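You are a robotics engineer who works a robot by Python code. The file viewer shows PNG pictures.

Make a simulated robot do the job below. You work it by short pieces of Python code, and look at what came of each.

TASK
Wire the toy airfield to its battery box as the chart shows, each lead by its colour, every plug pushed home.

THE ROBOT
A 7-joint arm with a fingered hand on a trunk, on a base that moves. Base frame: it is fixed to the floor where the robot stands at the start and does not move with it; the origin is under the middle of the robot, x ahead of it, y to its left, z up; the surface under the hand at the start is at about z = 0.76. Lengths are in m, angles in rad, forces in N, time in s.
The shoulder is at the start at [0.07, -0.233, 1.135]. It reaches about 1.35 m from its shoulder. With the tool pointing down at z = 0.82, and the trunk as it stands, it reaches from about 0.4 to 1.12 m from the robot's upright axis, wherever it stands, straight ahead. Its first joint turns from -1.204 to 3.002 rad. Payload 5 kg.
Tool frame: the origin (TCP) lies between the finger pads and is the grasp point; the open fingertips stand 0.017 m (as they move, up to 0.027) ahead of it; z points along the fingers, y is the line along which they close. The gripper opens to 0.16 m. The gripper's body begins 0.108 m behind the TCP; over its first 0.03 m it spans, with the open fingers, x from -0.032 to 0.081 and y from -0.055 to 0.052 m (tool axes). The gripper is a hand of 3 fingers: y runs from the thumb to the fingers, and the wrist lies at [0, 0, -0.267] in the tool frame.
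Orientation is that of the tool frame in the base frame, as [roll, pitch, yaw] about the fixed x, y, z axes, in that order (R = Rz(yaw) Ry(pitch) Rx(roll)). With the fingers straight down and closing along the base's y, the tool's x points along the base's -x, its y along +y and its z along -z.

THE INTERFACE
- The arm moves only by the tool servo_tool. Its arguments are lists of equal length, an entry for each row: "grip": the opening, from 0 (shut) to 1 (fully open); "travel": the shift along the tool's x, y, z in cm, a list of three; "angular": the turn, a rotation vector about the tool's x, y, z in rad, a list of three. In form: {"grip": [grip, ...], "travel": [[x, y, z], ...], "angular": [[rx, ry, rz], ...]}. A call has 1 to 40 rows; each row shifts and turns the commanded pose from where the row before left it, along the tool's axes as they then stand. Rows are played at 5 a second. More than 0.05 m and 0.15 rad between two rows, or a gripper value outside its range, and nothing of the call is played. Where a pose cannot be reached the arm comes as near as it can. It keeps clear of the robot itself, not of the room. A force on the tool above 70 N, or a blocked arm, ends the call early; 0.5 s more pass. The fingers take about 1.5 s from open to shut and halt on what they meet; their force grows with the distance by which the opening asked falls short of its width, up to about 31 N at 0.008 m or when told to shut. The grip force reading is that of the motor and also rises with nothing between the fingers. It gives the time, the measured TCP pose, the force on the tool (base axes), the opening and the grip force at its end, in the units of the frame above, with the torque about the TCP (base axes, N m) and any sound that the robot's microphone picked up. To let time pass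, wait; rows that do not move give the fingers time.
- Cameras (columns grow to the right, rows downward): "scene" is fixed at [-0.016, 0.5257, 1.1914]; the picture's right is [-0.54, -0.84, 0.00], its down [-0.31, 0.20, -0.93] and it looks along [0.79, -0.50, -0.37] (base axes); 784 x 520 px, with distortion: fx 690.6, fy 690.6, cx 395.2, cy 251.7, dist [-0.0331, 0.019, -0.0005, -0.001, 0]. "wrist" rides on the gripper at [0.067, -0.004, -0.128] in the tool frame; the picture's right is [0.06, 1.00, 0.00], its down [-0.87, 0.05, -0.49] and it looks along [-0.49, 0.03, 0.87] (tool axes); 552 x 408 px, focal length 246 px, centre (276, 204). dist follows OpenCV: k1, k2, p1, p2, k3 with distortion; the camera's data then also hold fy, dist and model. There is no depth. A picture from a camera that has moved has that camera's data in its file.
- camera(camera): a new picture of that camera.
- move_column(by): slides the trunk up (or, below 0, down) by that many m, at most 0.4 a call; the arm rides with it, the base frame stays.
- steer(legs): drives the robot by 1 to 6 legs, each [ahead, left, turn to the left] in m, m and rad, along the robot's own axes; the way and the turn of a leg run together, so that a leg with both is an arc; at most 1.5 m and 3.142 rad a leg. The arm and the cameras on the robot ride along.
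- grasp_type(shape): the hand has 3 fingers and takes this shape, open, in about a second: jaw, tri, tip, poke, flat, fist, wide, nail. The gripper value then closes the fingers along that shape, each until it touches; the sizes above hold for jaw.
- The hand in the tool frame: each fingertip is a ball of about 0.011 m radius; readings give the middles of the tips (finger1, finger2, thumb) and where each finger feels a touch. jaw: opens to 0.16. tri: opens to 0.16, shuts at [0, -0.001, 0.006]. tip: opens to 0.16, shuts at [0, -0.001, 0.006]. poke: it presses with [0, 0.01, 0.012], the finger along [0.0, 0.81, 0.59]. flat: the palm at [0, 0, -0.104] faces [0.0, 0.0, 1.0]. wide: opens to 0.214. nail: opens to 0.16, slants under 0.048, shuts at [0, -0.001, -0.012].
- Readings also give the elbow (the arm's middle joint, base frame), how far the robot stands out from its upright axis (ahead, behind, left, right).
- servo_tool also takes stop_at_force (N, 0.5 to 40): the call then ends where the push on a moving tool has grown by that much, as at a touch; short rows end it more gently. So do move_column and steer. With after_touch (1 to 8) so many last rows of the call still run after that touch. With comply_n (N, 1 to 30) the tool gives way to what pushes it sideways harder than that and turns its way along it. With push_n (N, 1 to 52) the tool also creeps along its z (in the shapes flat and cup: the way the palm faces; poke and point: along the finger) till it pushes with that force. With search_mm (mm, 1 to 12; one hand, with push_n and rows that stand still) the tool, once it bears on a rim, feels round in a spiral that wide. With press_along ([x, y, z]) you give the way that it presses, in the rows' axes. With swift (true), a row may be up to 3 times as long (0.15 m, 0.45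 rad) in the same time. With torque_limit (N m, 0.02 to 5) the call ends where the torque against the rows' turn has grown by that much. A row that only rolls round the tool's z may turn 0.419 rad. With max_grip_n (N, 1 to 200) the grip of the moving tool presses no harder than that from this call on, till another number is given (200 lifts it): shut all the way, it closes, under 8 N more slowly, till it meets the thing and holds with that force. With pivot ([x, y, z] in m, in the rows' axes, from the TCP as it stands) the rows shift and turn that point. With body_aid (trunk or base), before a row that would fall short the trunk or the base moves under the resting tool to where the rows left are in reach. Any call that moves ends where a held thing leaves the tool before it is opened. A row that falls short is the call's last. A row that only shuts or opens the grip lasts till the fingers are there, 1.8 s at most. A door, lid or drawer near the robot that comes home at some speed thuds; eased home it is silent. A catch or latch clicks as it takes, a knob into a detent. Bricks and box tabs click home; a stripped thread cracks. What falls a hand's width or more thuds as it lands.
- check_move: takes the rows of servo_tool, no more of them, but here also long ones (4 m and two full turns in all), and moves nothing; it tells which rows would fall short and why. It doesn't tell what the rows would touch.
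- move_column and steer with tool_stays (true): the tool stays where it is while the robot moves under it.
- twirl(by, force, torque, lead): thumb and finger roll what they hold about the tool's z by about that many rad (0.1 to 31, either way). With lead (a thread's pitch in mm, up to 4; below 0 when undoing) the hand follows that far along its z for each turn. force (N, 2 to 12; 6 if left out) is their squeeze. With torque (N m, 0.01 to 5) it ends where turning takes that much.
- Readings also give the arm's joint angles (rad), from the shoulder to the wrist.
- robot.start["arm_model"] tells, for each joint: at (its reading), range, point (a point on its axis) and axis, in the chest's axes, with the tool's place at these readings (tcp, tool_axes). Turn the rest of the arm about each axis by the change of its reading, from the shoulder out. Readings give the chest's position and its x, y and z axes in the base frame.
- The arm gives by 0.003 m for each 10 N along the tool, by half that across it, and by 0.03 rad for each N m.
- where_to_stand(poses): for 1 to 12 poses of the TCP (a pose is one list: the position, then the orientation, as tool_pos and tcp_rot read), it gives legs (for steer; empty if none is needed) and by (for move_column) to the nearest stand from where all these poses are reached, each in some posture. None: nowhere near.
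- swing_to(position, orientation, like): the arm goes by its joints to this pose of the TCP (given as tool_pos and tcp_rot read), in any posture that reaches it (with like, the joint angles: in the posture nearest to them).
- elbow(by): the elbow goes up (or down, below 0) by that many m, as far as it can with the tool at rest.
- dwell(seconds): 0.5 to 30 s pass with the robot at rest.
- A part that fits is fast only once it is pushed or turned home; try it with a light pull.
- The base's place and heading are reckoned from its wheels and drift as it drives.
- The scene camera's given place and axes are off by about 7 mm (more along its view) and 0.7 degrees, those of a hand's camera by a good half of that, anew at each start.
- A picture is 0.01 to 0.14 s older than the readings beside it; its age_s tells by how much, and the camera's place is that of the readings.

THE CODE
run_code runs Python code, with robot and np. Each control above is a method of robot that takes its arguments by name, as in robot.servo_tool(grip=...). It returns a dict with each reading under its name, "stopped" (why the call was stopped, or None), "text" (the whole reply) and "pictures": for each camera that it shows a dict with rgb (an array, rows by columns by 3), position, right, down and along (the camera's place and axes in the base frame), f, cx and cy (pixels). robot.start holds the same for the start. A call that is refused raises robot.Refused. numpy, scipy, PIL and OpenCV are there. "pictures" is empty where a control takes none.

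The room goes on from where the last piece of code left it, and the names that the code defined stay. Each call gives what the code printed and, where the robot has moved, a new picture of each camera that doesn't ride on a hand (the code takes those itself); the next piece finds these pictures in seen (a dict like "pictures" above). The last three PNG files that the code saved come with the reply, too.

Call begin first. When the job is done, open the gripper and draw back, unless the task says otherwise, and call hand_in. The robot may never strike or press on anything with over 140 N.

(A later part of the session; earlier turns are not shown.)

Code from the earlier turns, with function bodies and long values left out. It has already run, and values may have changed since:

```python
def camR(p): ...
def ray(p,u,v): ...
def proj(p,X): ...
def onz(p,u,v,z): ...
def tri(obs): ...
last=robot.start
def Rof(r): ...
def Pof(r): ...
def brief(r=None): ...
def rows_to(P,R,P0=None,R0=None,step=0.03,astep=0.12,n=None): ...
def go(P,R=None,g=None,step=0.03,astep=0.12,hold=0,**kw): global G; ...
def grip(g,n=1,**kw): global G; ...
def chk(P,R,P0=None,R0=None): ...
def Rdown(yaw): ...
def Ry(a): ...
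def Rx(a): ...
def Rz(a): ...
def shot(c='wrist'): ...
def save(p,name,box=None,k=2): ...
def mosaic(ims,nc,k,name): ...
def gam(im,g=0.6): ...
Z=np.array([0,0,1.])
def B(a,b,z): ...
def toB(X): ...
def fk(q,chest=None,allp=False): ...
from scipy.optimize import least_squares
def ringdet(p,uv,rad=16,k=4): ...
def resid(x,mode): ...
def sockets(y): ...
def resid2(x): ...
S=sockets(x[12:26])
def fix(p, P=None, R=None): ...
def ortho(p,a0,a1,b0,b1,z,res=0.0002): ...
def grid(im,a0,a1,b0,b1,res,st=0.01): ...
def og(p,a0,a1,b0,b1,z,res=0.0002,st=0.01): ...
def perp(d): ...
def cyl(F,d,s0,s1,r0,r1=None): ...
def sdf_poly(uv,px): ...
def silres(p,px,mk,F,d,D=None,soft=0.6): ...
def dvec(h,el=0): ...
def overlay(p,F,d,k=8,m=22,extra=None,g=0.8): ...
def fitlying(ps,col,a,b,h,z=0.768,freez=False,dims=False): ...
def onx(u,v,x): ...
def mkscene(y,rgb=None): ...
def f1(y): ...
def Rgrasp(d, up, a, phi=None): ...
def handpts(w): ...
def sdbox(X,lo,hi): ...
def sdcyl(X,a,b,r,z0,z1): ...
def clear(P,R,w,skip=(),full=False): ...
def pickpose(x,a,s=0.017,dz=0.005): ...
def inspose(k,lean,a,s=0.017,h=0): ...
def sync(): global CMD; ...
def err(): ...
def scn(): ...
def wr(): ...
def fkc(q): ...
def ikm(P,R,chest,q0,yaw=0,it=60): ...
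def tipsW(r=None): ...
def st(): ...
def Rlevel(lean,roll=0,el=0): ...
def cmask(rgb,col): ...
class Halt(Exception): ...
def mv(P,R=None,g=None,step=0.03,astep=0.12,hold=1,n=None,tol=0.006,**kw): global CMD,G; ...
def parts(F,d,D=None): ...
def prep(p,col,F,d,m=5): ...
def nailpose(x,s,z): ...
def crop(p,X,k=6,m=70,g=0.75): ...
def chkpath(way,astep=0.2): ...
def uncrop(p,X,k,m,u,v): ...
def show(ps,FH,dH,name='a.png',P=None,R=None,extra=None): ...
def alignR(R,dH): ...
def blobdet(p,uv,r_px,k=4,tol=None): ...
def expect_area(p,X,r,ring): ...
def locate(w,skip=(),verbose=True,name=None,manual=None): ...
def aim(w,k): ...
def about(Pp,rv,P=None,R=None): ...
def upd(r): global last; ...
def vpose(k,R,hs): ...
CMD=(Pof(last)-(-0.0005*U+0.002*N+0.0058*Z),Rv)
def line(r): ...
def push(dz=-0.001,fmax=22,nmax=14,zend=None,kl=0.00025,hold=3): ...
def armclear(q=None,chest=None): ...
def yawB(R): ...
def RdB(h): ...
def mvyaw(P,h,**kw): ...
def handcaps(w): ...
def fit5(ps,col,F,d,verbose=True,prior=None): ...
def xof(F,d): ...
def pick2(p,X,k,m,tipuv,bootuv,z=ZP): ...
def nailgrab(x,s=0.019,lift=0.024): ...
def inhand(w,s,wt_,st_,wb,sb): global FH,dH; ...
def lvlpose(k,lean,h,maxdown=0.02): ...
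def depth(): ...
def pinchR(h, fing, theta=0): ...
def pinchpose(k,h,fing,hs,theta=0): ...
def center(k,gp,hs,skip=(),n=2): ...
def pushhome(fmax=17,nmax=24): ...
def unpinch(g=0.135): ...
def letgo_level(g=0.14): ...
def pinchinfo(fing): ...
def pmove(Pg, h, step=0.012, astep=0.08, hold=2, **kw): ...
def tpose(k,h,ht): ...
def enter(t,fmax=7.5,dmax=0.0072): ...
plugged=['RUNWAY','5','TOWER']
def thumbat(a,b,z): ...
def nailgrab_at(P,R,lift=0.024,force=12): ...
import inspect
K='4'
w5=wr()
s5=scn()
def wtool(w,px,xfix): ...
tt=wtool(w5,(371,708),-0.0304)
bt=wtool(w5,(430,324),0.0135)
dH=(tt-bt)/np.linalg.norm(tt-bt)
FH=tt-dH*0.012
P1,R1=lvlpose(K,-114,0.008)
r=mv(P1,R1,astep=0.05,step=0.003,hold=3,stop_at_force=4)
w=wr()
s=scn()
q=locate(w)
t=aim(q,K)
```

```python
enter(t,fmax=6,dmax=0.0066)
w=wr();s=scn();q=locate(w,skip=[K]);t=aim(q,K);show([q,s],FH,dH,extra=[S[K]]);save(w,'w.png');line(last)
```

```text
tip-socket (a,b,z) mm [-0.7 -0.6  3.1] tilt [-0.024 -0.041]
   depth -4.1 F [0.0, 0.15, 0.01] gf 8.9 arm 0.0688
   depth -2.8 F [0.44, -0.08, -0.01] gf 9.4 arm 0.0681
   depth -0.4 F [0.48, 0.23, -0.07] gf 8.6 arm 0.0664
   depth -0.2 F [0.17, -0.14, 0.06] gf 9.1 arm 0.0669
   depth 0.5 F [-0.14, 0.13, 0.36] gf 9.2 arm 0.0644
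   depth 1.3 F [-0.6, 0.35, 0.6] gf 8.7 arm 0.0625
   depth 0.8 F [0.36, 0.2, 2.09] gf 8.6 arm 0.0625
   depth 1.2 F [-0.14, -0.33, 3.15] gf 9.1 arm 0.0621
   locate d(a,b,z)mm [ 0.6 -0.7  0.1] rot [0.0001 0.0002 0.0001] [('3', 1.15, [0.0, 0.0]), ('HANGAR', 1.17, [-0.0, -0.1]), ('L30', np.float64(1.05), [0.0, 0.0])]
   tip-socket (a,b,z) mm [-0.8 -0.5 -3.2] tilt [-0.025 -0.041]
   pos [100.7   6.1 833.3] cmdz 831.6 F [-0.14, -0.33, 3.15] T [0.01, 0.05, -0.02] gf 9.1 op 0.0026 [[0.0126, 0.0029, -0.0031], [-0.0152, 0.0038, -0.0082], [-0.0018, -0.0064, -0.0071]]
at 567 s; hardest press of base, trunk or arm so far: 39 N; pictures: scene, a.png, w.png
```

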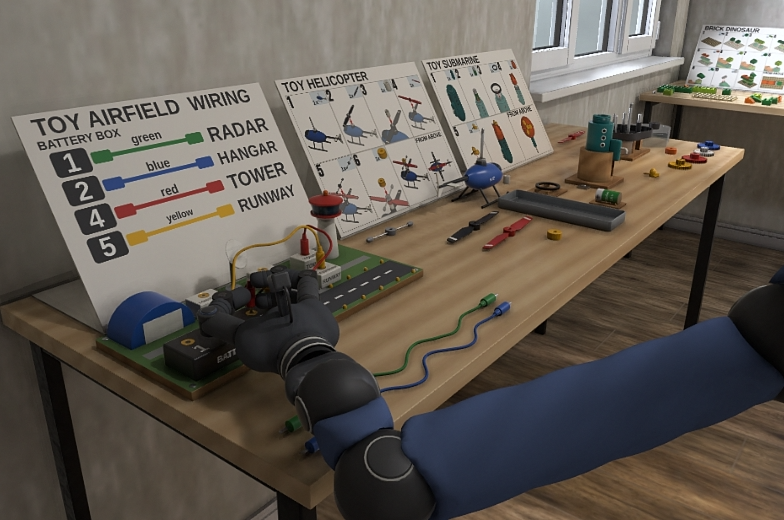

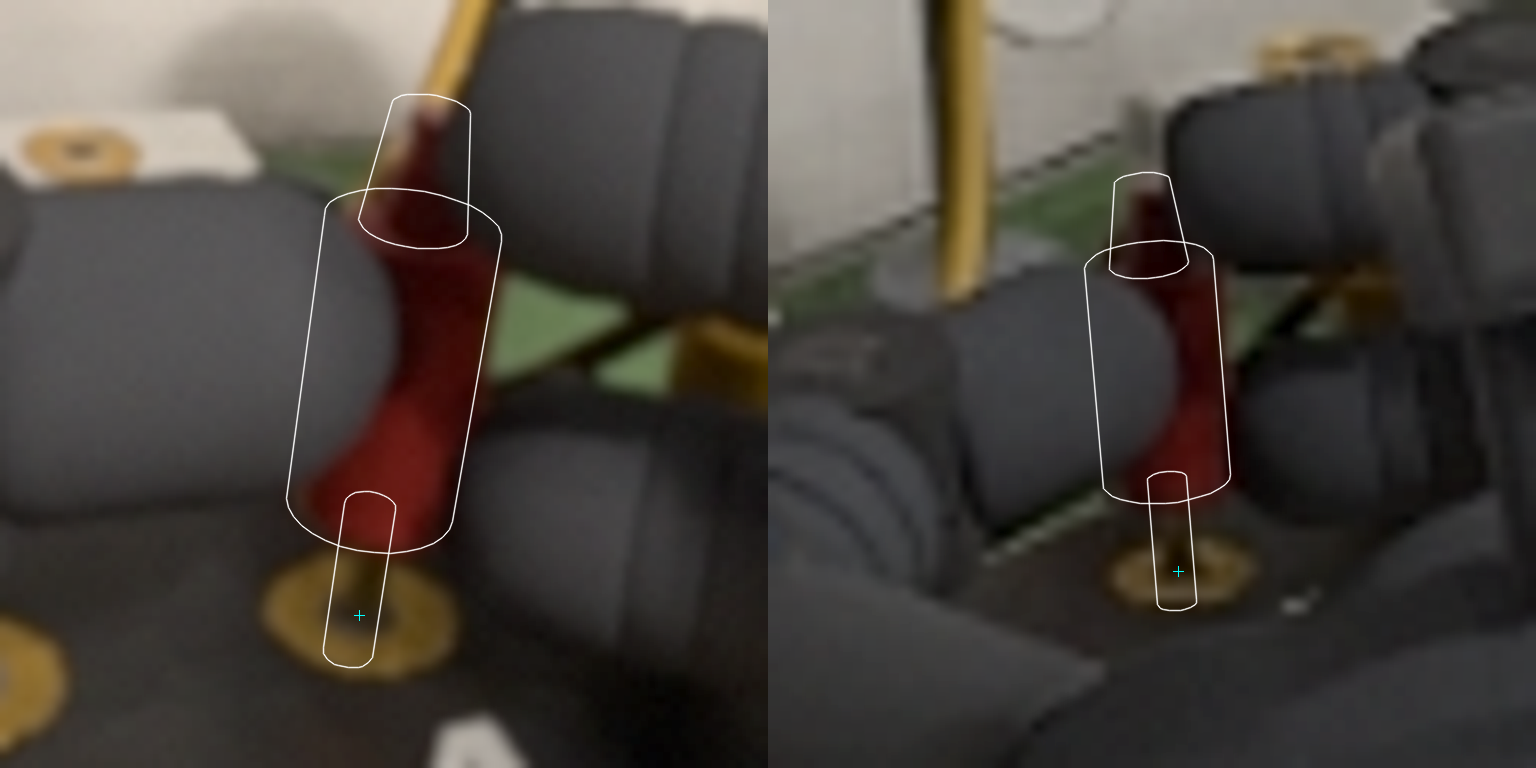

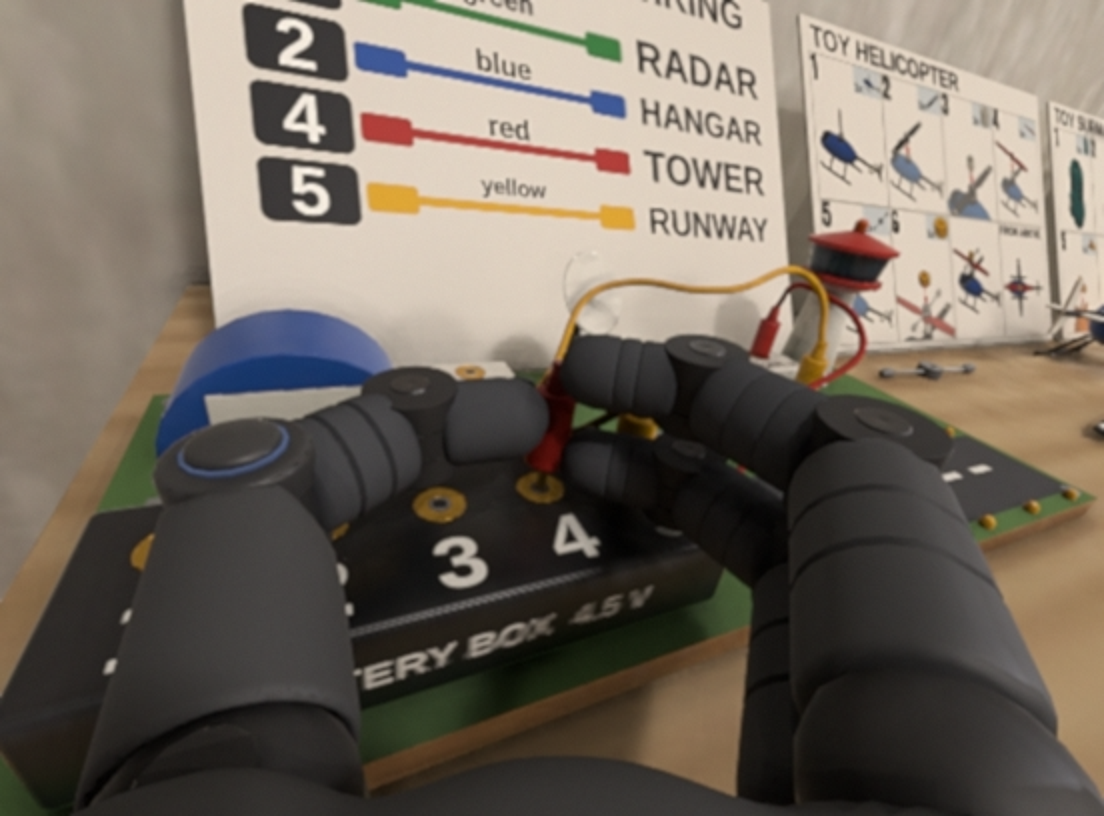

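```python
def deeper(t,target=0.0065,fmax=7.5,amin=0.0578,n=10):
    dz0=depth()+t[2]
    for i in range(n):
        F=np.array(last.get('mean force',[0,0,0]));lat=F*[1,1,0]*0.00025*(np.linalg.norm(F[:2])>0.9)
        r=mv(CMD[0]-Z*0.001+np.clip(lat,-0.0007,0.0007),n=1,hold=3,tol=0.012);dp=depth()-dz0
        print('   depth',round(dp*1000,1),'F',r['mean force'],'gf',r['gripper_force'],'op',r['gripper_opening'] if 'gripper_opening' in r else '','arm',armclear()[0][1])
        if r['mean force'][2]>fmax or dp>target or armclear()[0][1]<amin: break
deeper(t)
w=wr();s=scn();q=locate(w,skip=[K]);t=aim(q,K);show([q,s],FH,dH,extra=[S[K]]);line(last)
```

```text
   depth 5.6 F [-0.42, -0.31, 3.67] gf 8.9 op  arm 0.0614
   depth 6.3 F [-0.74, -0.21, 3.19] gf 8.8 op  arm 0.061
   depth 9.0 F [-0.95, 1.64, 4.12] gf 9.0 op  arm 0.06
   locate d(a,b,z)mm [0.9 0.4 0.5] rot [-0.0029 -0.0023 -0.0007] [('3', 1.05, [-0.1, -0.2]), ('HANGAR', 0.95, [0.2, 0.4]), ('L30', np.float64(1.04), [0.2, 0.0])]
   tip-socket (a,b,z) mm [-0.6 -0.1 -6.5] tilt [-0.026 -0.043]
   pos [100.6   4.8 827.5] cmdz 828.6 F [-0.95, 1.64, 4.12] T [0.04, 0.03, -0.04] gf 9.0 op 0.0027 [[0.0125, 0.0031, -0.0028], [-0.015, 0.0041, -0.0072], [-0.0028, -0.0057, -0.0065]]
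at 570 s; hardest press of base, trunk or arm so far: 39 N; pictures: scene, a.png
```

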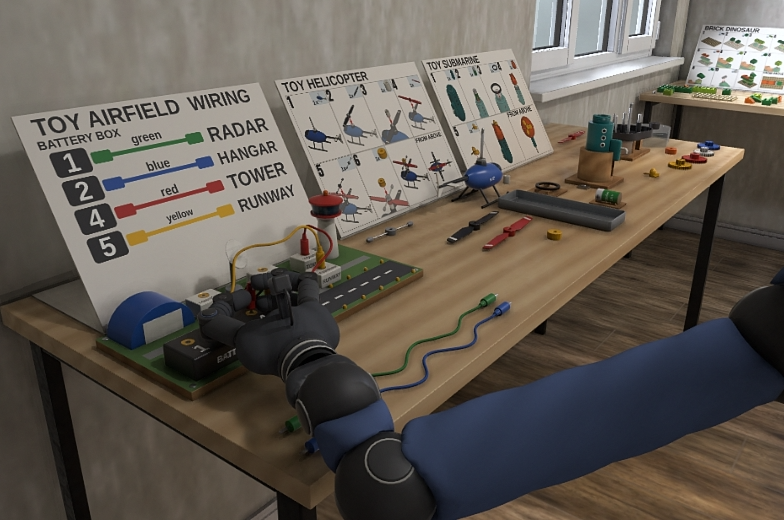

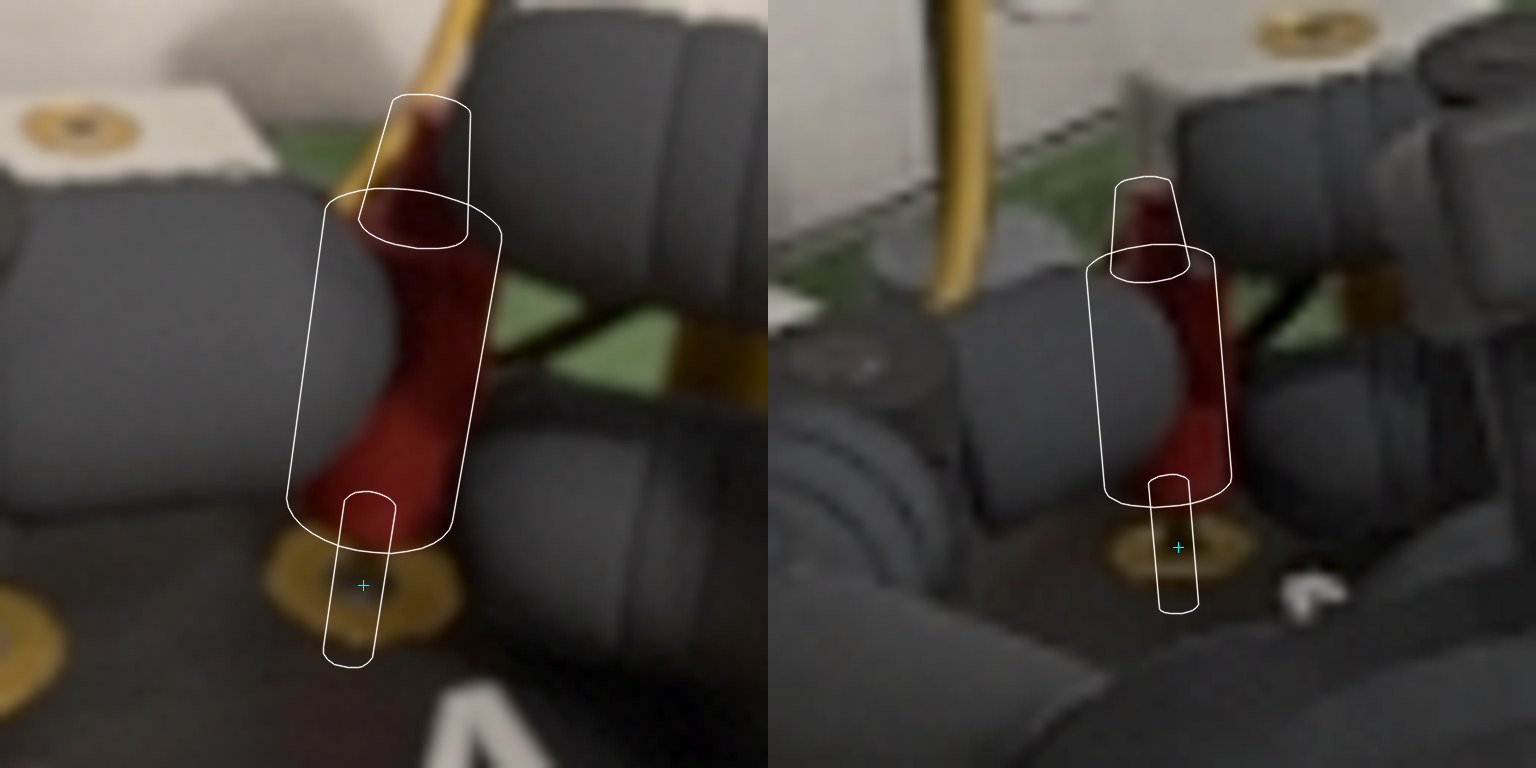

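```python
r=mv(CMD[0]-Z*0.001,n=1,hold=3,tol=0.012);line(r);print(armclear())
w,s=letgo_level(0.11)
save(w,'w.png')
r=mv(B(.14,-.08,.95),Rlevel(np.radians(-70)),astep=0.1,hold=1);line(r)
s=scn();mosaic([crop(w,S[K],6,70),crop(s,S[K],12,35)],2,1,'a.png')
```

```text
pos [100.6   4.8 827.5] cmdz 827.6 F [-1.0, 1.73, 3.73] T [0.05, 0.03, 0.0] gf 9.5 op 0.0027 [[0.0136, 0.003, -0.003], [-0.015, 0.0047, -0.0085], [-0.0028, -0.006, -0.0065]]
([np.float64(0.0846), np.float64(0.0592), np.float64(0.0653)], array([-0.041, -0.323,  0.793]), array([-0.009, -0.241,  0.825]))
   pos [100.6   5.  827.5] cmdz 829.0 F [-2.18, 0.89, 1.46] T [0.06, -0.01, 0.01] gf 9.0 op 0.0027 [[0.0131, 0.0026, -0.0037], [-0.0152, 0.0042, -0.0076], [-0.0017, -0.0061, -0.0076]]
   pos [102.4   5.8 827.9] cmdz 829.0 F [-0.89, 0.57, 0.42] T [-0.03, 0.0, -0.01] gf 0.1 op 0.0175 None
   pos [ 89.4 -23.3 835.7] cmdz 836.4 F [-0.4, -0.3, 1.0] T [0.01, 0.02, 0.02] gf 0.1 op 0.0175 None
   meas-cmd mm (a,b,z) [  9.   18.3 -62.2] rot [-0.0013  0.0009  0.0039]
time_s: 575.8
tool_pos: [0.7069, 0.2617, 0.8536]
tcp_rot: [1.296, -1.493, 1.787]
wrist_force: [0.7, -0.4, 0.0]
ft_torque: [0.0, -0.03, 0.01]
opening: 0.0175
gripper_force: 0.1
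shape: nail
fingertips: [[0.0152, 0.0196, -0.012], [-0.0152, 0.0203, -0.0114], [-0.0007, -0.0215, -0.0135]]
joint angles: [0.365, -0.108, -1.419, 1.429, 1.47, -0.321, 1.508]
elbow: [0.2742, -0.1324, 0.8418]
out of reach, approached as far as the arm can: row 2 (row 2: the arm would meet the robot's body; short by 0.014 m and 0.0 rad)
joints allow a turn about the tool's z of: [0.0, -4.363]
trunk travel left (down, up): [-0.75, 0.19]
robot x, y, heading: [0.0001, -0.0009, -0.002]
stands out: [0.71, 0.28, 0.352, 0.31]
chest position: [0.0033, -0.0011, 1.359]
chest axes: [[1.0, 0.0, -0.0027], [0.0, 1.0, 0.0004], [0.0027, -0.0004, 1.0]]
hardest press of base, trunk or arm so far: 39 N
Traceback (most recent call last):
  File "code92", line 3, in <module>
    w,s=letgo_level(0.11)
        ~~~~~~~~~~~^^^^^^
  File "code63", line 12, in letgo_level
    mv(CMD[0]-CMD[1][:,2]*0.03+Z*0.08,step=0.02)
    ~~^^^^^^^^^^^^^^^^^^^^^^^^^^^^^^^^^^^^^^^^^^
  File "code23", line 18, in mv
    err();print(r['text']);sync();raise Halt()
                                  ^^^^^^^^^^^^
Halt
at 576 s; hardest press of base, trunk or arm so far: 39 N; pictures: scene
```

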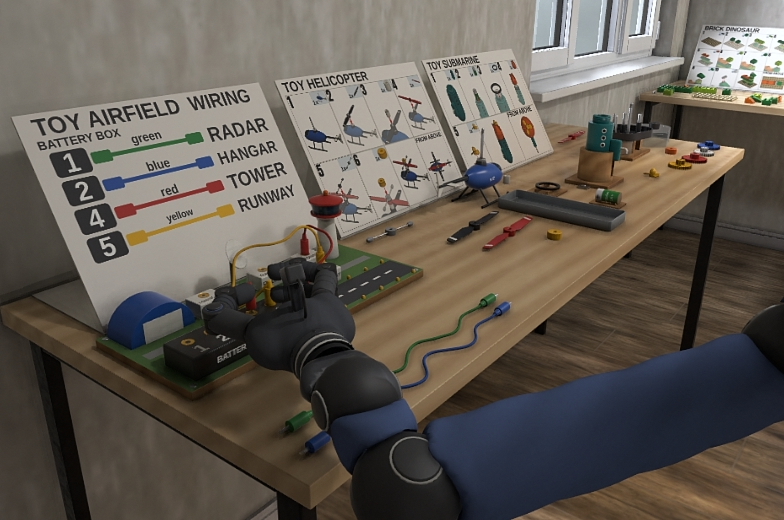

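```python
w=wr();save(w,'w.png')
way=[(B(.09,-.035,.885),Rlevel(np.radians(-104))),(B(.14,-.08,.95),Rlevel(np.radians(-70)))]
print(chkpath(way,astep=0.05))
for P,R in way: r=mv(P,R,astep=0.08,step=0.015,hold=1);line(r)
s=scn();mosaic([crop(w,S[K],6,70),crop(s,S[K],12,35)],2,1,'a.png')
```

```text
(16, 'every row is in reach')
   pos [ 89.9 -33.7 885. ] cmdz 885.0 F [0.5, -0.9, 0.1] T [-0.02, -0.02, -0.03] gf 0.1 op 0.0175 None
   pos [140.9 -76.4 951.7] cmdz 950.0 F [-0.3, 0.3, 0.4] T [0.06, 0.0, -0.01] gf 0.0 op 0.0176 None
at 579 s; hardest press of base, trunk or arm so far: 39 N; pictures: scene, w.png, a.png
```

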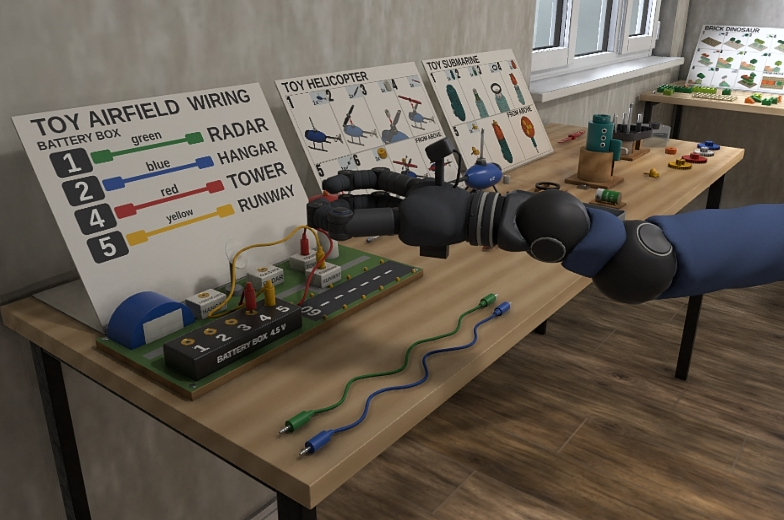

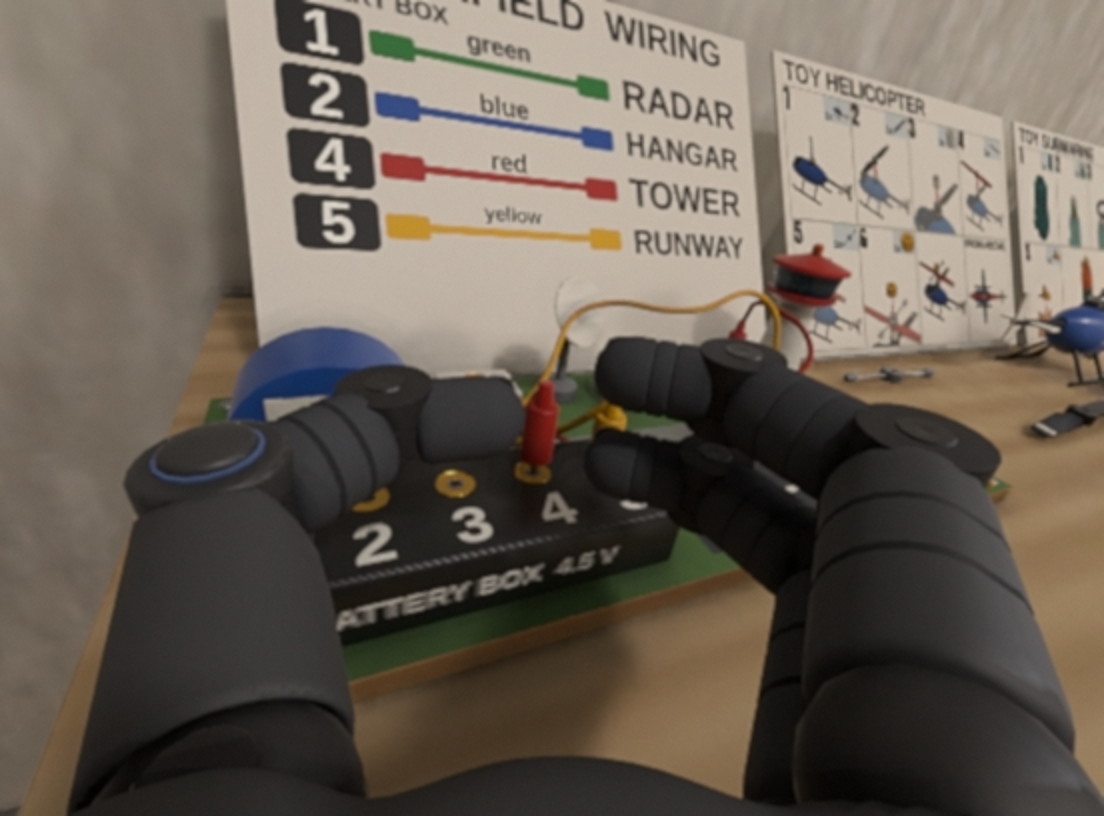

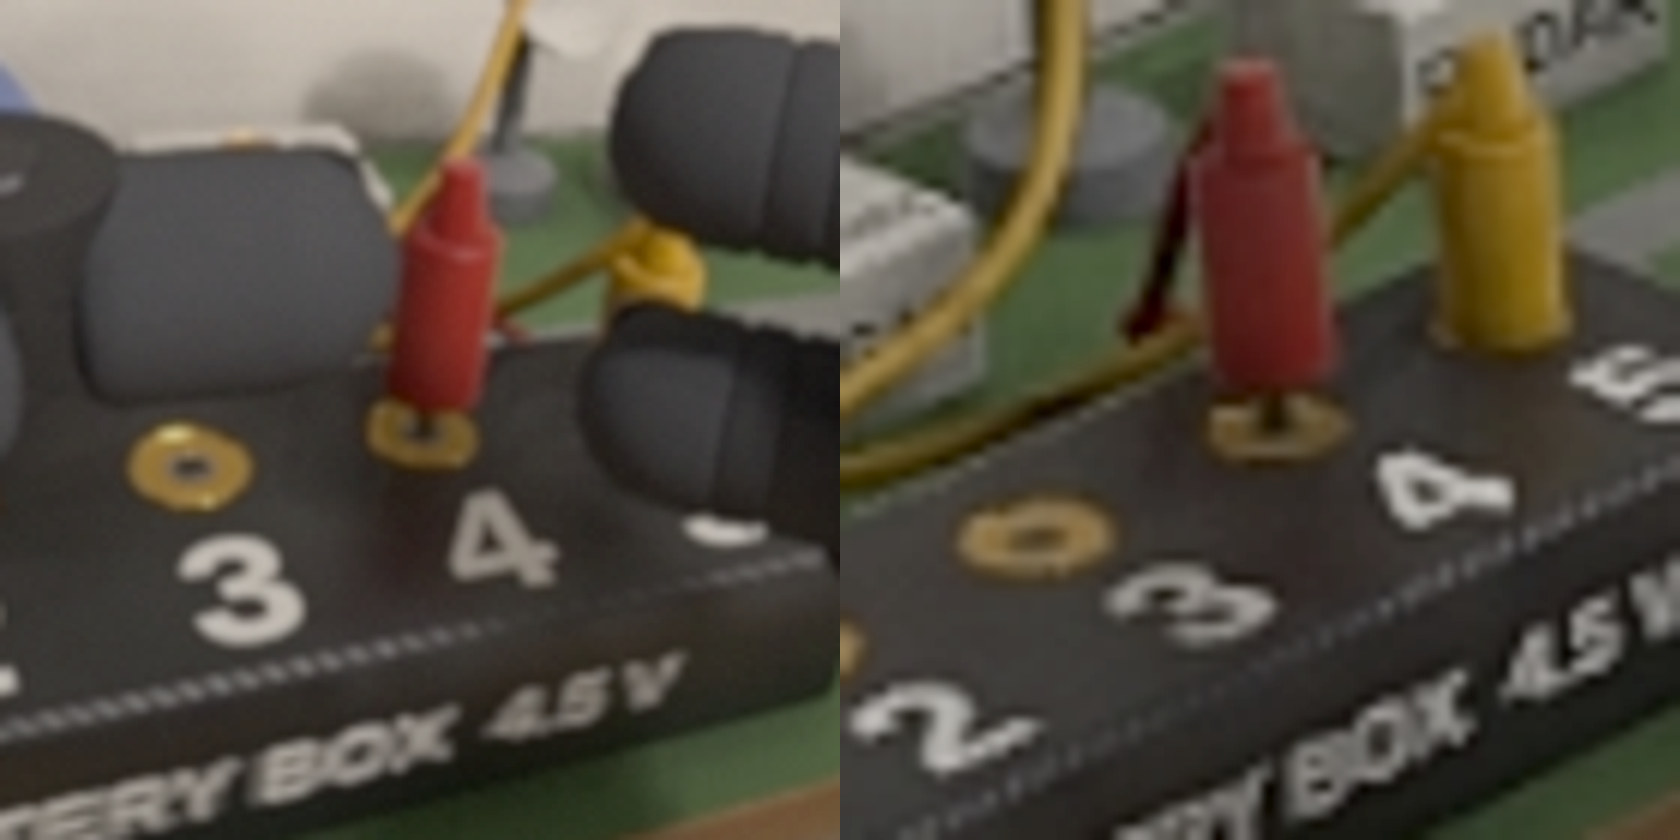

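```python
r=mv(B(.14,-.08,.96),RdB(-np.pi+0.5),astep=0.12,hold=0)
upd(robot.grasp_type(shape='tip'));MODE='tip';G=1.0;grip(0.13,2)
for fing_ in (1,-1):
    for h in ([0,15,25,35,45] if fing_>0 else [-205,-195,-180,-165]):
        P,R,gp_=pinchpose(K,np.radians(h),fing_,0.024,0);print(fing_,h,clear(P,R,0.021),clear(P-Z*0.007,R,0.013))
```

```text
1 0 {'bat': (13.4, 6), 'plug5': (16.8, 0), 'hangar': (39.9, 6), 'board': (43.1, 6)} {'bat': (6.1, 6), 'plug5': (14.2, 0), 'board': (36.1, 6), 'hangar': (39.2, 7)}
1 15 {'plug5': (11.0, 0), 'bat': (13.2, 6), 'hangar': (38.4, 7), 'board': (43.1, 6)} {'bat': (6.1, 6), 'plug5': (9.3, 0), 'board': (36.1, 6), 'hangar': (39.8, 7)}
1 25 {'plug5': (7.0, 0), 'bat': (13.1, 6), 'hangar': (39.5, 7), 'board': (43.1, 6)} {'plug5': (5.9, 0), 'bat': (6.1, 6), 'board': (36.1, 6), 'hangar': (40.7, 7)}
1 35 {'plug5': (3.0, 0), 'bat': (13.1, 6), 'hangar': (41.9, 7), 'board': (43.1, 6)} {'plug5': (2.7, 0), 'bat': (6.1, 6), 'board': (36.1, 6), 'hangar': (42.8, 7)}
1 45 {'plug5': (-0.8, 0), 'bat': (13.1, 6), 'board': (43.1, 6), 'hangar': (45.5, 7)} {'plug5': (-0.7, 0), 'bat': (6.1, 6), 'board': (36.1, 6), 'hangar': (45.2, 7)}
-1 -205 {'plug5': (7.0, 3), 'bat': (13.1, 6), 'hangar': (37.7, 0), 'board': (43.1, 6)} {'plug5': (5.9, 3), 'bat': (6.1, 6), 'board': (36.1, 6), 'hangar': (37.7, 0)}
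-1 -195 {'plug5': (11.0, 3), 'bat': (13.1, 6), 'hangar': (37.5, 0), 'board': (43.1, 6)} {'bat': (6.1, 6), 'plug5': (9.3, 3), 'hangar': (35.5, 1), 'board': (36.1, 6)}
-1 -180 {'bat': (13.1, 6), 'plug5': (16.8, 3), 'hangar': (36.8, 1), 'board': (43.1, 6)} {'bat': (6.1, 6), 'plug5': (14.2, 3), 'board': (36.1, 6), 'hangar': (37.9, 1)}
-1 -165 {'bat': (13.1, 6), 'plug5': (22.1, 3), 'hangar': (41.1, 1), 'board': (43.1, 6)} {'bat': (6.1, 6), 'plug5': (19.0, 3), 'board': (36.1, 6), 'hangar': (40.1, 1)}
at 588 s; hardest press of base, trunk or arm so far: 39 N; pictures: scene
```

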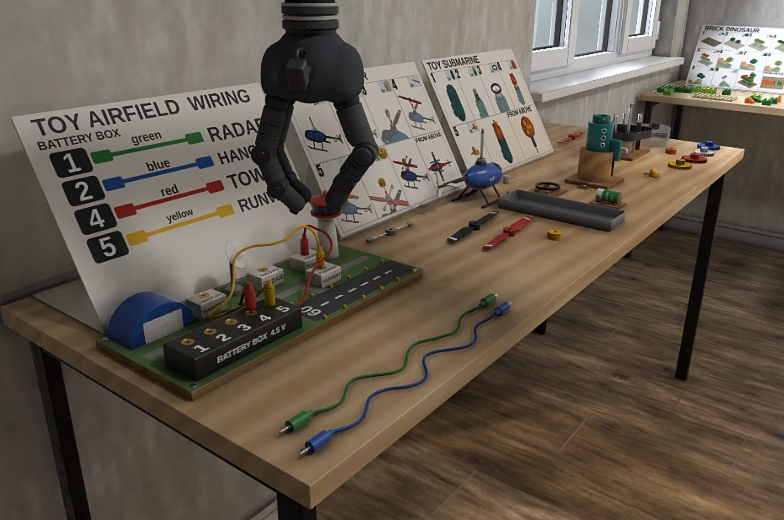

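```python
fing=1;hs=0.0065+0.0175;h=np.radians(18)
P,R,gp=pinchpose(K,h,fing,hs,0)
mvyaw(P+Z*0.09,h)
r=mv(P+Z*0.04,R,step=0.015,hold=3);line(r)
w=wr();s=scn();save(w,'w.png');mosaic([crop(w,S[K]+Z*0.02,6,70),crop(s,S[K]+Z*0.02,12,35)],2,1,'a.png')
```

```text
pos [ 87.2  -0.3 873.3] cmdz 871.6 F [-0.11, 0.17, -0.23] T [-0.01, 0.01, 0.0] gf 0.0 op 0.022 None
at 595 s; hardest press of base, trunk or arm so far: 39 N; pictures: scene, w.png, a.png
```

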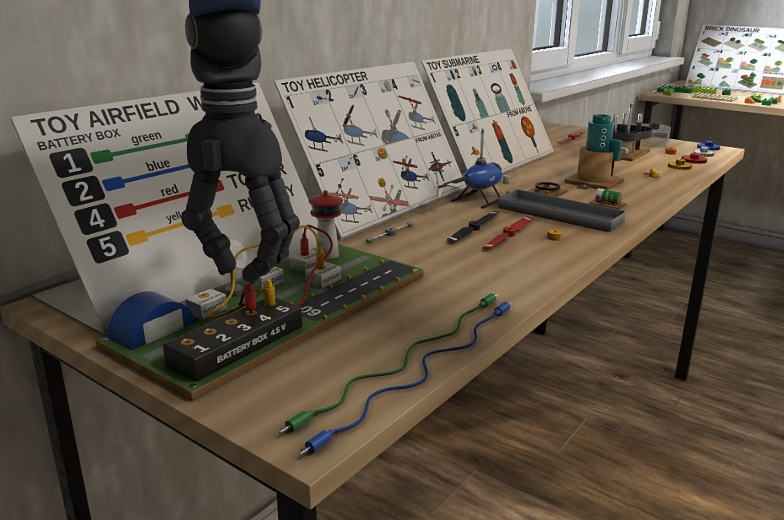

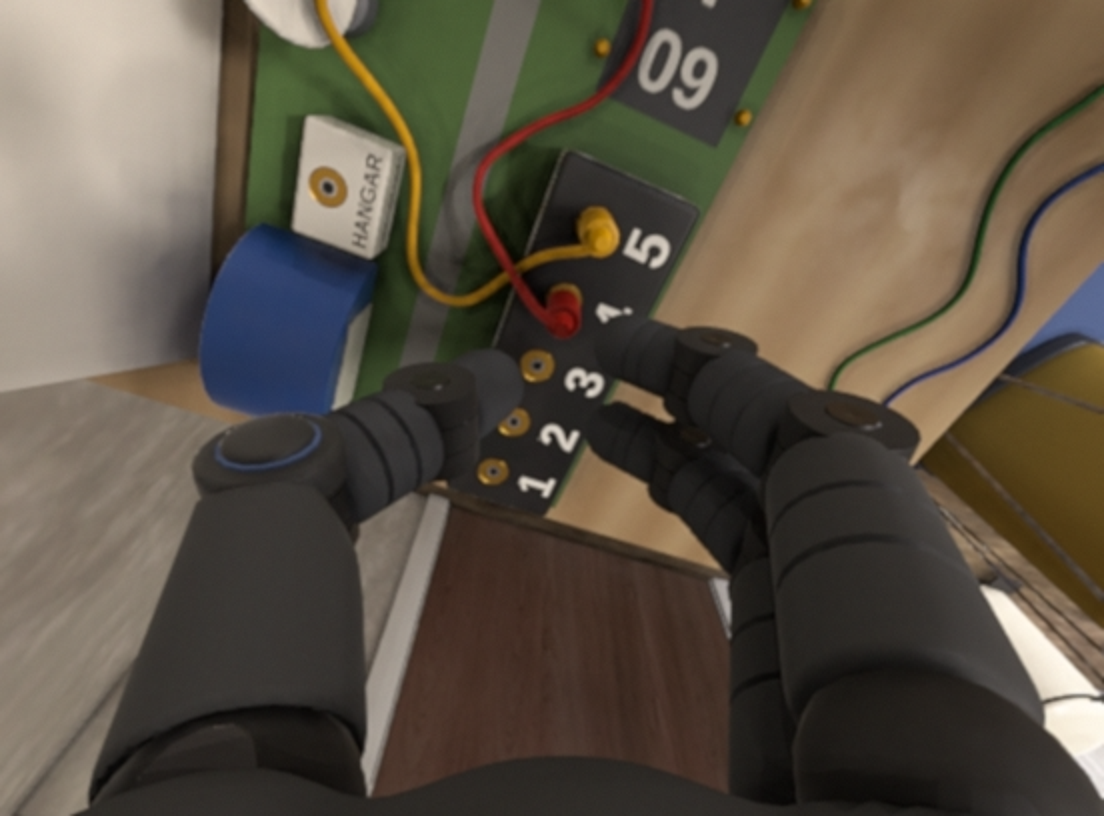

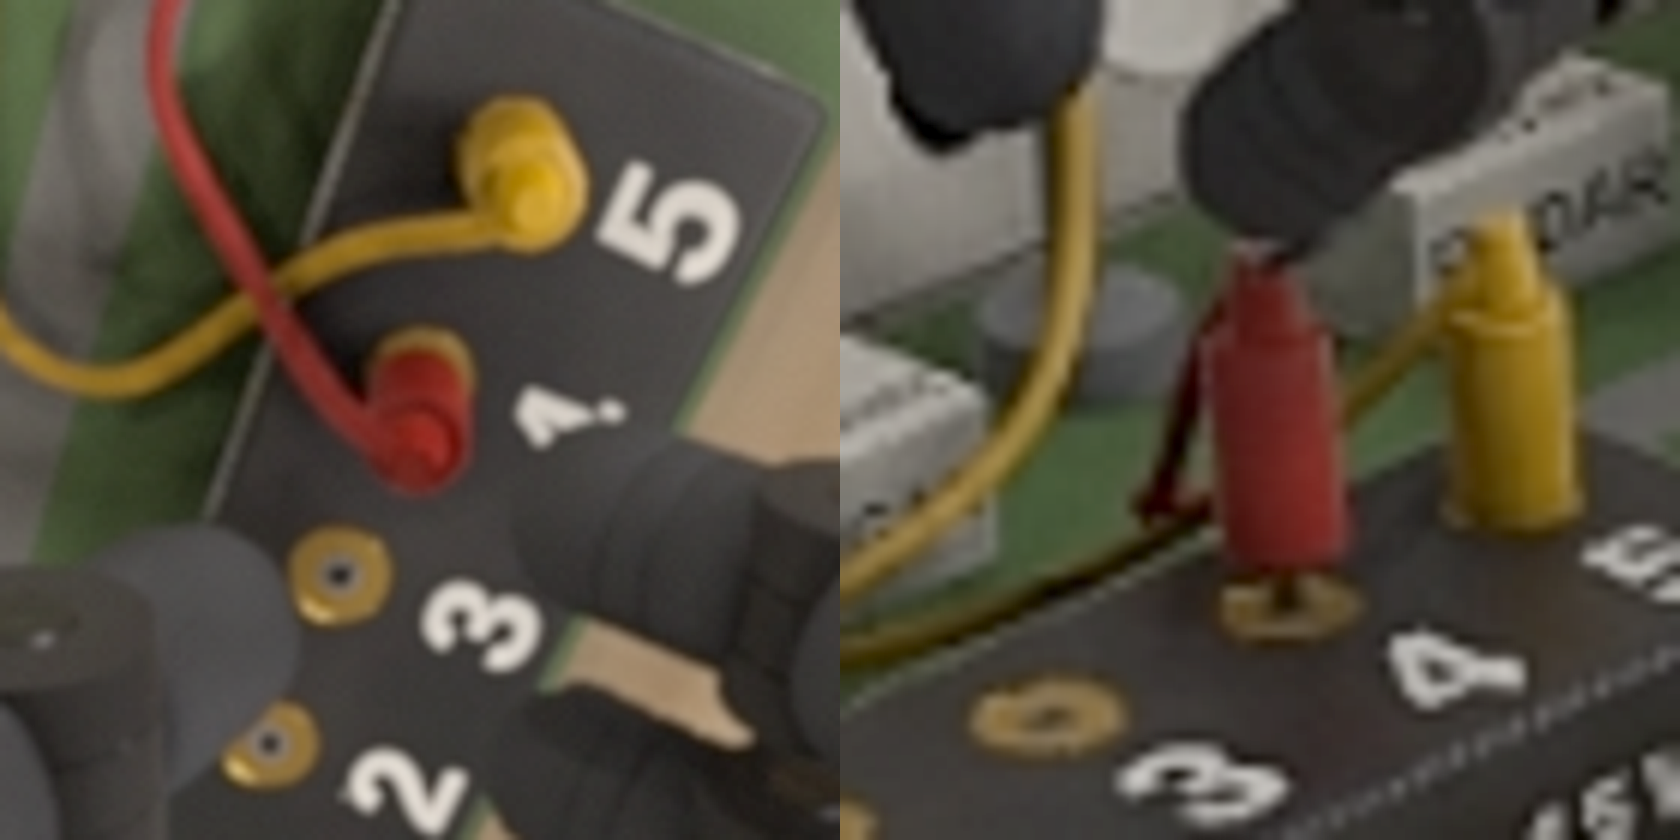

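```python
r=mv(P+Z*0.012,R,step=0.005,hold=2,stop_at_force=3);line(r)
w=wr();q=locate(w,skip=[K]);c=q['R'].T@(S[K]+Z*(hs+0.012)-q['tcp'])-gp;print(c*1000)
r=mv(CMD[0]+CMD[1]@(c*[1,1,0])-Z*0.012,step=0.003,hold=3,stop_at_force=3);line(r)
q=center(K,gp,hs)
r=grip(0,4,max_grip_n=7);line(r);pinchinfo(fing)
w=wr();s=scn();mosaic([crop(w,S[K]+Z*0.02,6,70),crop(s,S[K]+Z*0.02,12,35)],2,1,'a.png')
```

```text
pos [ 87.6  -0.7 843.6] cmdz 843.6 F [0.04, -0.05, -0.12] T [0.05, -0.02, -0.02] gf 0.0 op 0.022 None
   locate d(a,b,z)mm [ 0.3  0.4 -0.2] rot [-0.0006  0.0006  0.    ] [('1', 1.34, [0.1, -0.0]), ('2', 1.28, [0.1, 0.1]), ('3', 1.08, [-0.9, -0.2]), ('HANGAR', 1.12, [0.0, 0.1]), ('L00', np.float64(1.12), [0.3, -0.0]), ('L01', np.float64(1.19), [0.3, -0.1])]
[ 0.841   2.69   -0.1201]
   pos [ 91.6  -2.5 832.8] cmdz 831.6 F [0.03, -0.06, -0.11] T [0.02, -0.02, 0.01] gf 0.1 op 0.022 None
   locate d(a,b,z)mm [-0.1 -0.1 -0.4] rot [-0.0009  0.0003 -0.0003] [('1', 1.31, [0.2, 0.0]), ('2', 1.27, [-0.1, 0.1]), ('3', 1.0, [-1.2, -0.4]), ('HANGAR', 1.15, [0.1, 0.2]), ('L00', np.float64(1.1), [0.3, -0.0]), ('L01', np.float64(1.18), [0.3, -0.1])]
   off [-1.4 -0.1  0.8]
   off [-0.2 -0.   0.5]
   pos [ 88.8  -2.9 833. ] cmdz 830.9 F [-0.14, -0.06, 0.06] T [0.01, 0.0, 0.0] gf 7.2 op 0.0006 [[0.0109, 0.0055, 0.0071], None, [0.0041, -0.0049, 0.0044]]
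   pinch centre [7.5 0.3 5.8] span 29.7 off line 0.6 gf 7.2
at 602 s; hardest press of base, trunk or arm so far: 39 N; pictures: scene, a.png
```

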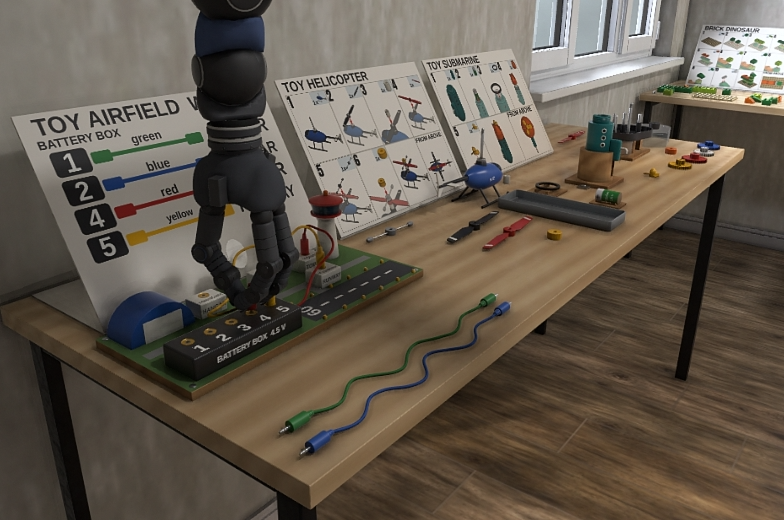

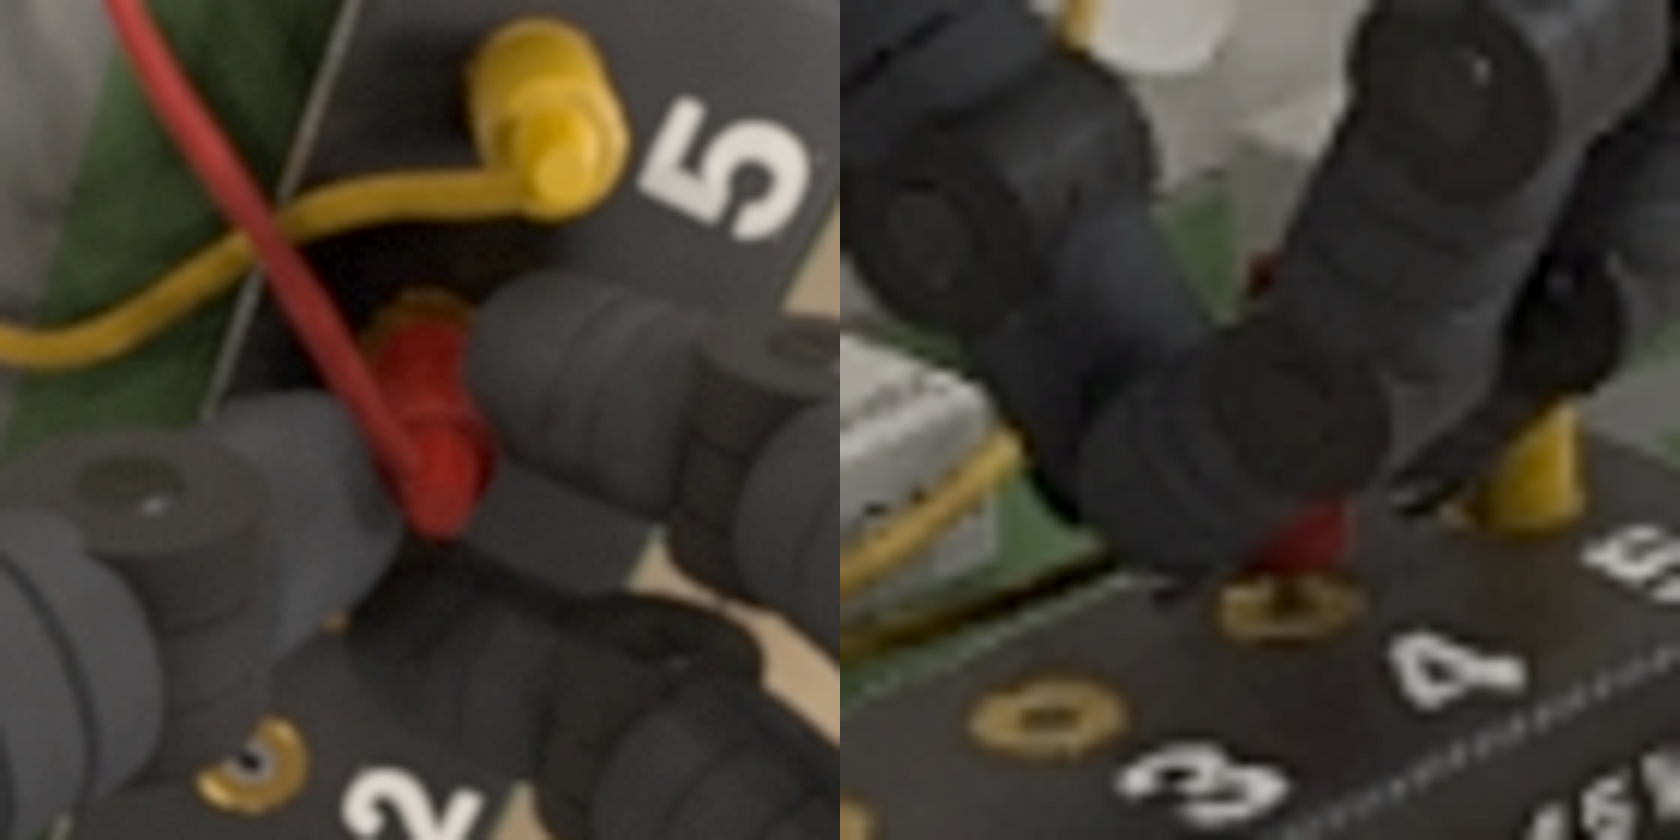

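```python
r=grip(0,3,max_grip_n=24);line(r);pinchinfo(fing)
sn=pushhome();print('snapped',sn)
```

```text
pos [ 89.1  -1.3 832.5] cmdz 830.9 F [-0.29, -0.68, -0.18] T [-0.03, -0.02, 0.05] gf 23.9 op 0.0005 [[0.0104, 0.0074, 0.0054], None, [0.0011, -0.0045, 0.0041]]
   pinch centre [5.8 1.5 4.8] span 29.6 off line -1.7 gf 23.9
   pos [ 89.1  -1.1 832.4] cmdz 829.9 F [-0.19, -0.89, 0.0] T [-0.08, 0.04, -0.02] gf 23.7 op 0.0005 [[0.0106, 0.0063, 0.0061], None, [0.0005, -0.0043, 0.0042]]
   pos [ 89.2  -1.6 831.2] cmdz 828.9 F [-0.29, -1.72, 4.41] T [-0.1, -0.02, -0.04] gf 24.3 op 0.0007 [[0.0117, 0.0064, 0.0058], None, [0.001, -0.0053, 0.0039]]
   pos [ 89.6  -1.8 831.1] cmdz 827.9 F [-0.01, -0.33, 5.1] T [-0.07, -0.04, -0.02] gf 24.2 op 0.0007 [[0.0113, 0.006, 0.0061], None, [0.0009, -0.0049, 0.0037]]
   pos [ 89.6  -1.9 830.8] cmdz 826.9 F [0.26, 0.19, 7.04] T [-0.06, -0.05, -0.04] gf 24.2 op 0.001 [[0.0109, 0.0072, 0.0058], None, [0.0022, -0.0046, 0.0039]]
   pos [ 90.4  -3.9 830.4] cmdz 825.9 F [0.31, 0.11, 7.71] T [-0.11, -0.02, 0.02] gf 24.0 op 0.0011 [[0.0115, 0.0077, 0.0057], None, [0.0021, -0.0052, 0.0037]]
   pos [ 90.5  -3.7 830. ] cmdz 824.9 F [0.2, 0.32, 10.13] T [-0.06, -0.05, 0.01] gf 24.2 op 0.0014 [[0.0111, 0.0077, 0.0058], None, [0.0013, -0.0042, 0.0036]]
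   pos [ 90.8  -0.9 829.8] cmdz 823.9 F [-0.01, 0.23, 11.15] T [-0.14, 0.0, 0.04] gf 23.6 op 0.0014 [[0.0106, 0.0067, 0.0052], None, [0.0021, -0.0043, 0.0042]]
   pos [ 89.8  -2.5 829.8] cmdz 822.9 F [0.37, 0.46, 11.75] T [-0.13, -0.04, -0.01] gf 24.4 op 0.0015 [[0.0117, 0.0069, 0.0062], None, [0.002, -0.0034, 0.0043]]
   pos [ 89.7  -2.5 829.7] cmdz 821.9 F [0.66, 0.46, 12.13] T [-0.14, -0.01, -0.01] gf 24.0 op 0.0015 [[0.0112, 0.007, 0.0055], None, [0.0014, -0.0039, 0.004]]
   pos [ 89.1  -2.  828.7] cmdz 820.9 F [0.36, 0.25, 12.93] T [-0.14, -0.05, -0.01] gf 24.3 op 0.0013 [[0.0111, 0.0078, 0.0054], None, [0.0019, -0.0043, 0.0043]]
  !! heard: snap
   pos [ 89.4  -3.3 824.1] cmdz 819.9 F [0.11, 0.59, 11.62] T [-0.09, -0.03, -0.01] gf 23.4 op 0.0015 [[0.0105, 0.0069, 0.0063], None, [0.0022, -0.004, 0.004]]
   pos [ 88.9  -1.5 823.4] cmdz 818.9 F [0.31, 0.79, 10.82] T [-0.11, -0.06, 0.01] gf 24.1 op 0.0015 [[0.0109, 0.0068, 0.0056], None, [0.0026, -0.0048, 0.0039]]
   pos [ 88.9  -1.5 823.4] cmdz 817.9 F [0.18, 0.86, 10.97] T [-0.13, -0.05, 0.02] gf 24.1 op 0.0015 [[0.0112, 0.0075, 0.0054], None, [0.0019, -0.0036, 0.0041]]
   pos [ 88.9  -1.4 823. ] cmdz 816.9 F [0.05, 0.75, 14.83] T [-0.15, 0.0, -0.02] gf 24.3 op 0.0016 [[0.0119, 0.008, 0.0063], None, [0.0019, -0.0032, 0.0035]]
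   pos [ 88.9  -1.5 823. ] cmdz 815.9 F [1.35, 1.91, 15.53] T [-0.13, -0.03, 0.0] gf 24.3 op 0.0016 [[0.01, 0.0068, 0.0063], None, [0.0013, -0.0037, 0.0027]]
   pos [ 89.2  -2.  824.1] cmdz 814.9 F [0.56, 1.33, 17.51] T [-0.14, -0.04, -0.03] gf 24.2 op 0.0019 [[0.0116, 0.0071, 0.0063], None, [0.0022, -0.0036, 0.0025]]
snapped True
at 618 s; hardest press of base, trunk or arm so far: 39 N; pictures: scene
```

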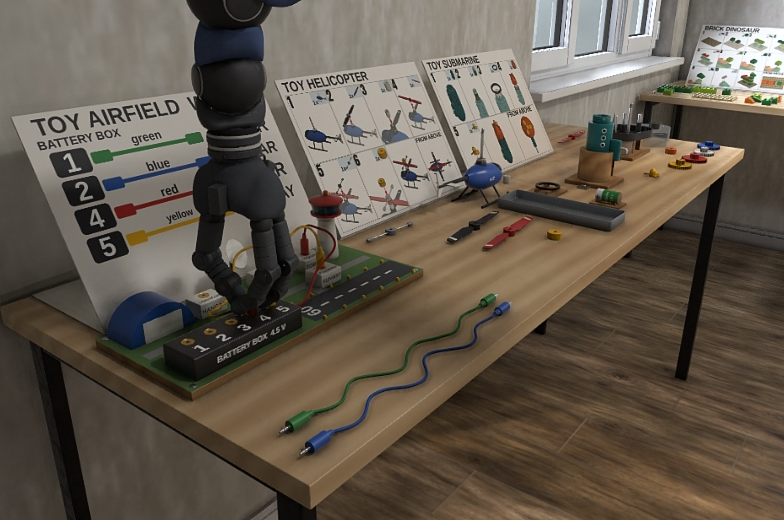

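```python
unpinch(0.125)
r=mv(CMD[0]+Z*0.045,step=0.008,hold=1,stop_at_force=4);line(r)
plugged.append('4')
r=mv(B(.16,-.10,.97),RdB(np.radians(0)),step=0.03,hold=3)
w=wr();s=scn();save(w,'w.png');mosaic([crop(s,S['4']+Z*0.02,12,35),crop(s,S['TOWER']+Z*0.02,12,35)],2,1,'a.png')
```

```text
pos [ 90.1  -2.1 823.2] cmdz 822.7 F [1.6, 1.99, 0.83] T [-0.07, 0.01, 0.02] gf 24.2 op 0.0016 [[0.0113, 0.0066, 0.0057], None, [0.0024, -0.0054, 0.0039]]
   pos [ 89.1  -1.6 824.5] cmdz 822.7 F [0.56, 0.96, 0.24] T [-0.01, -0.01, 0.0] gf 0.0 op 0.0197 None
   pos [ 89.9  -2.1 869.8] cmdz 867.7 F [-0.2, 0.6, 0.4] T [0.01, 0.01, -0.03] gf 0.0 op 0.0197 None
at 626 s; hardest press of base, trunk or arm so far: 39 N; pictures: scene, w.png, a.png
```

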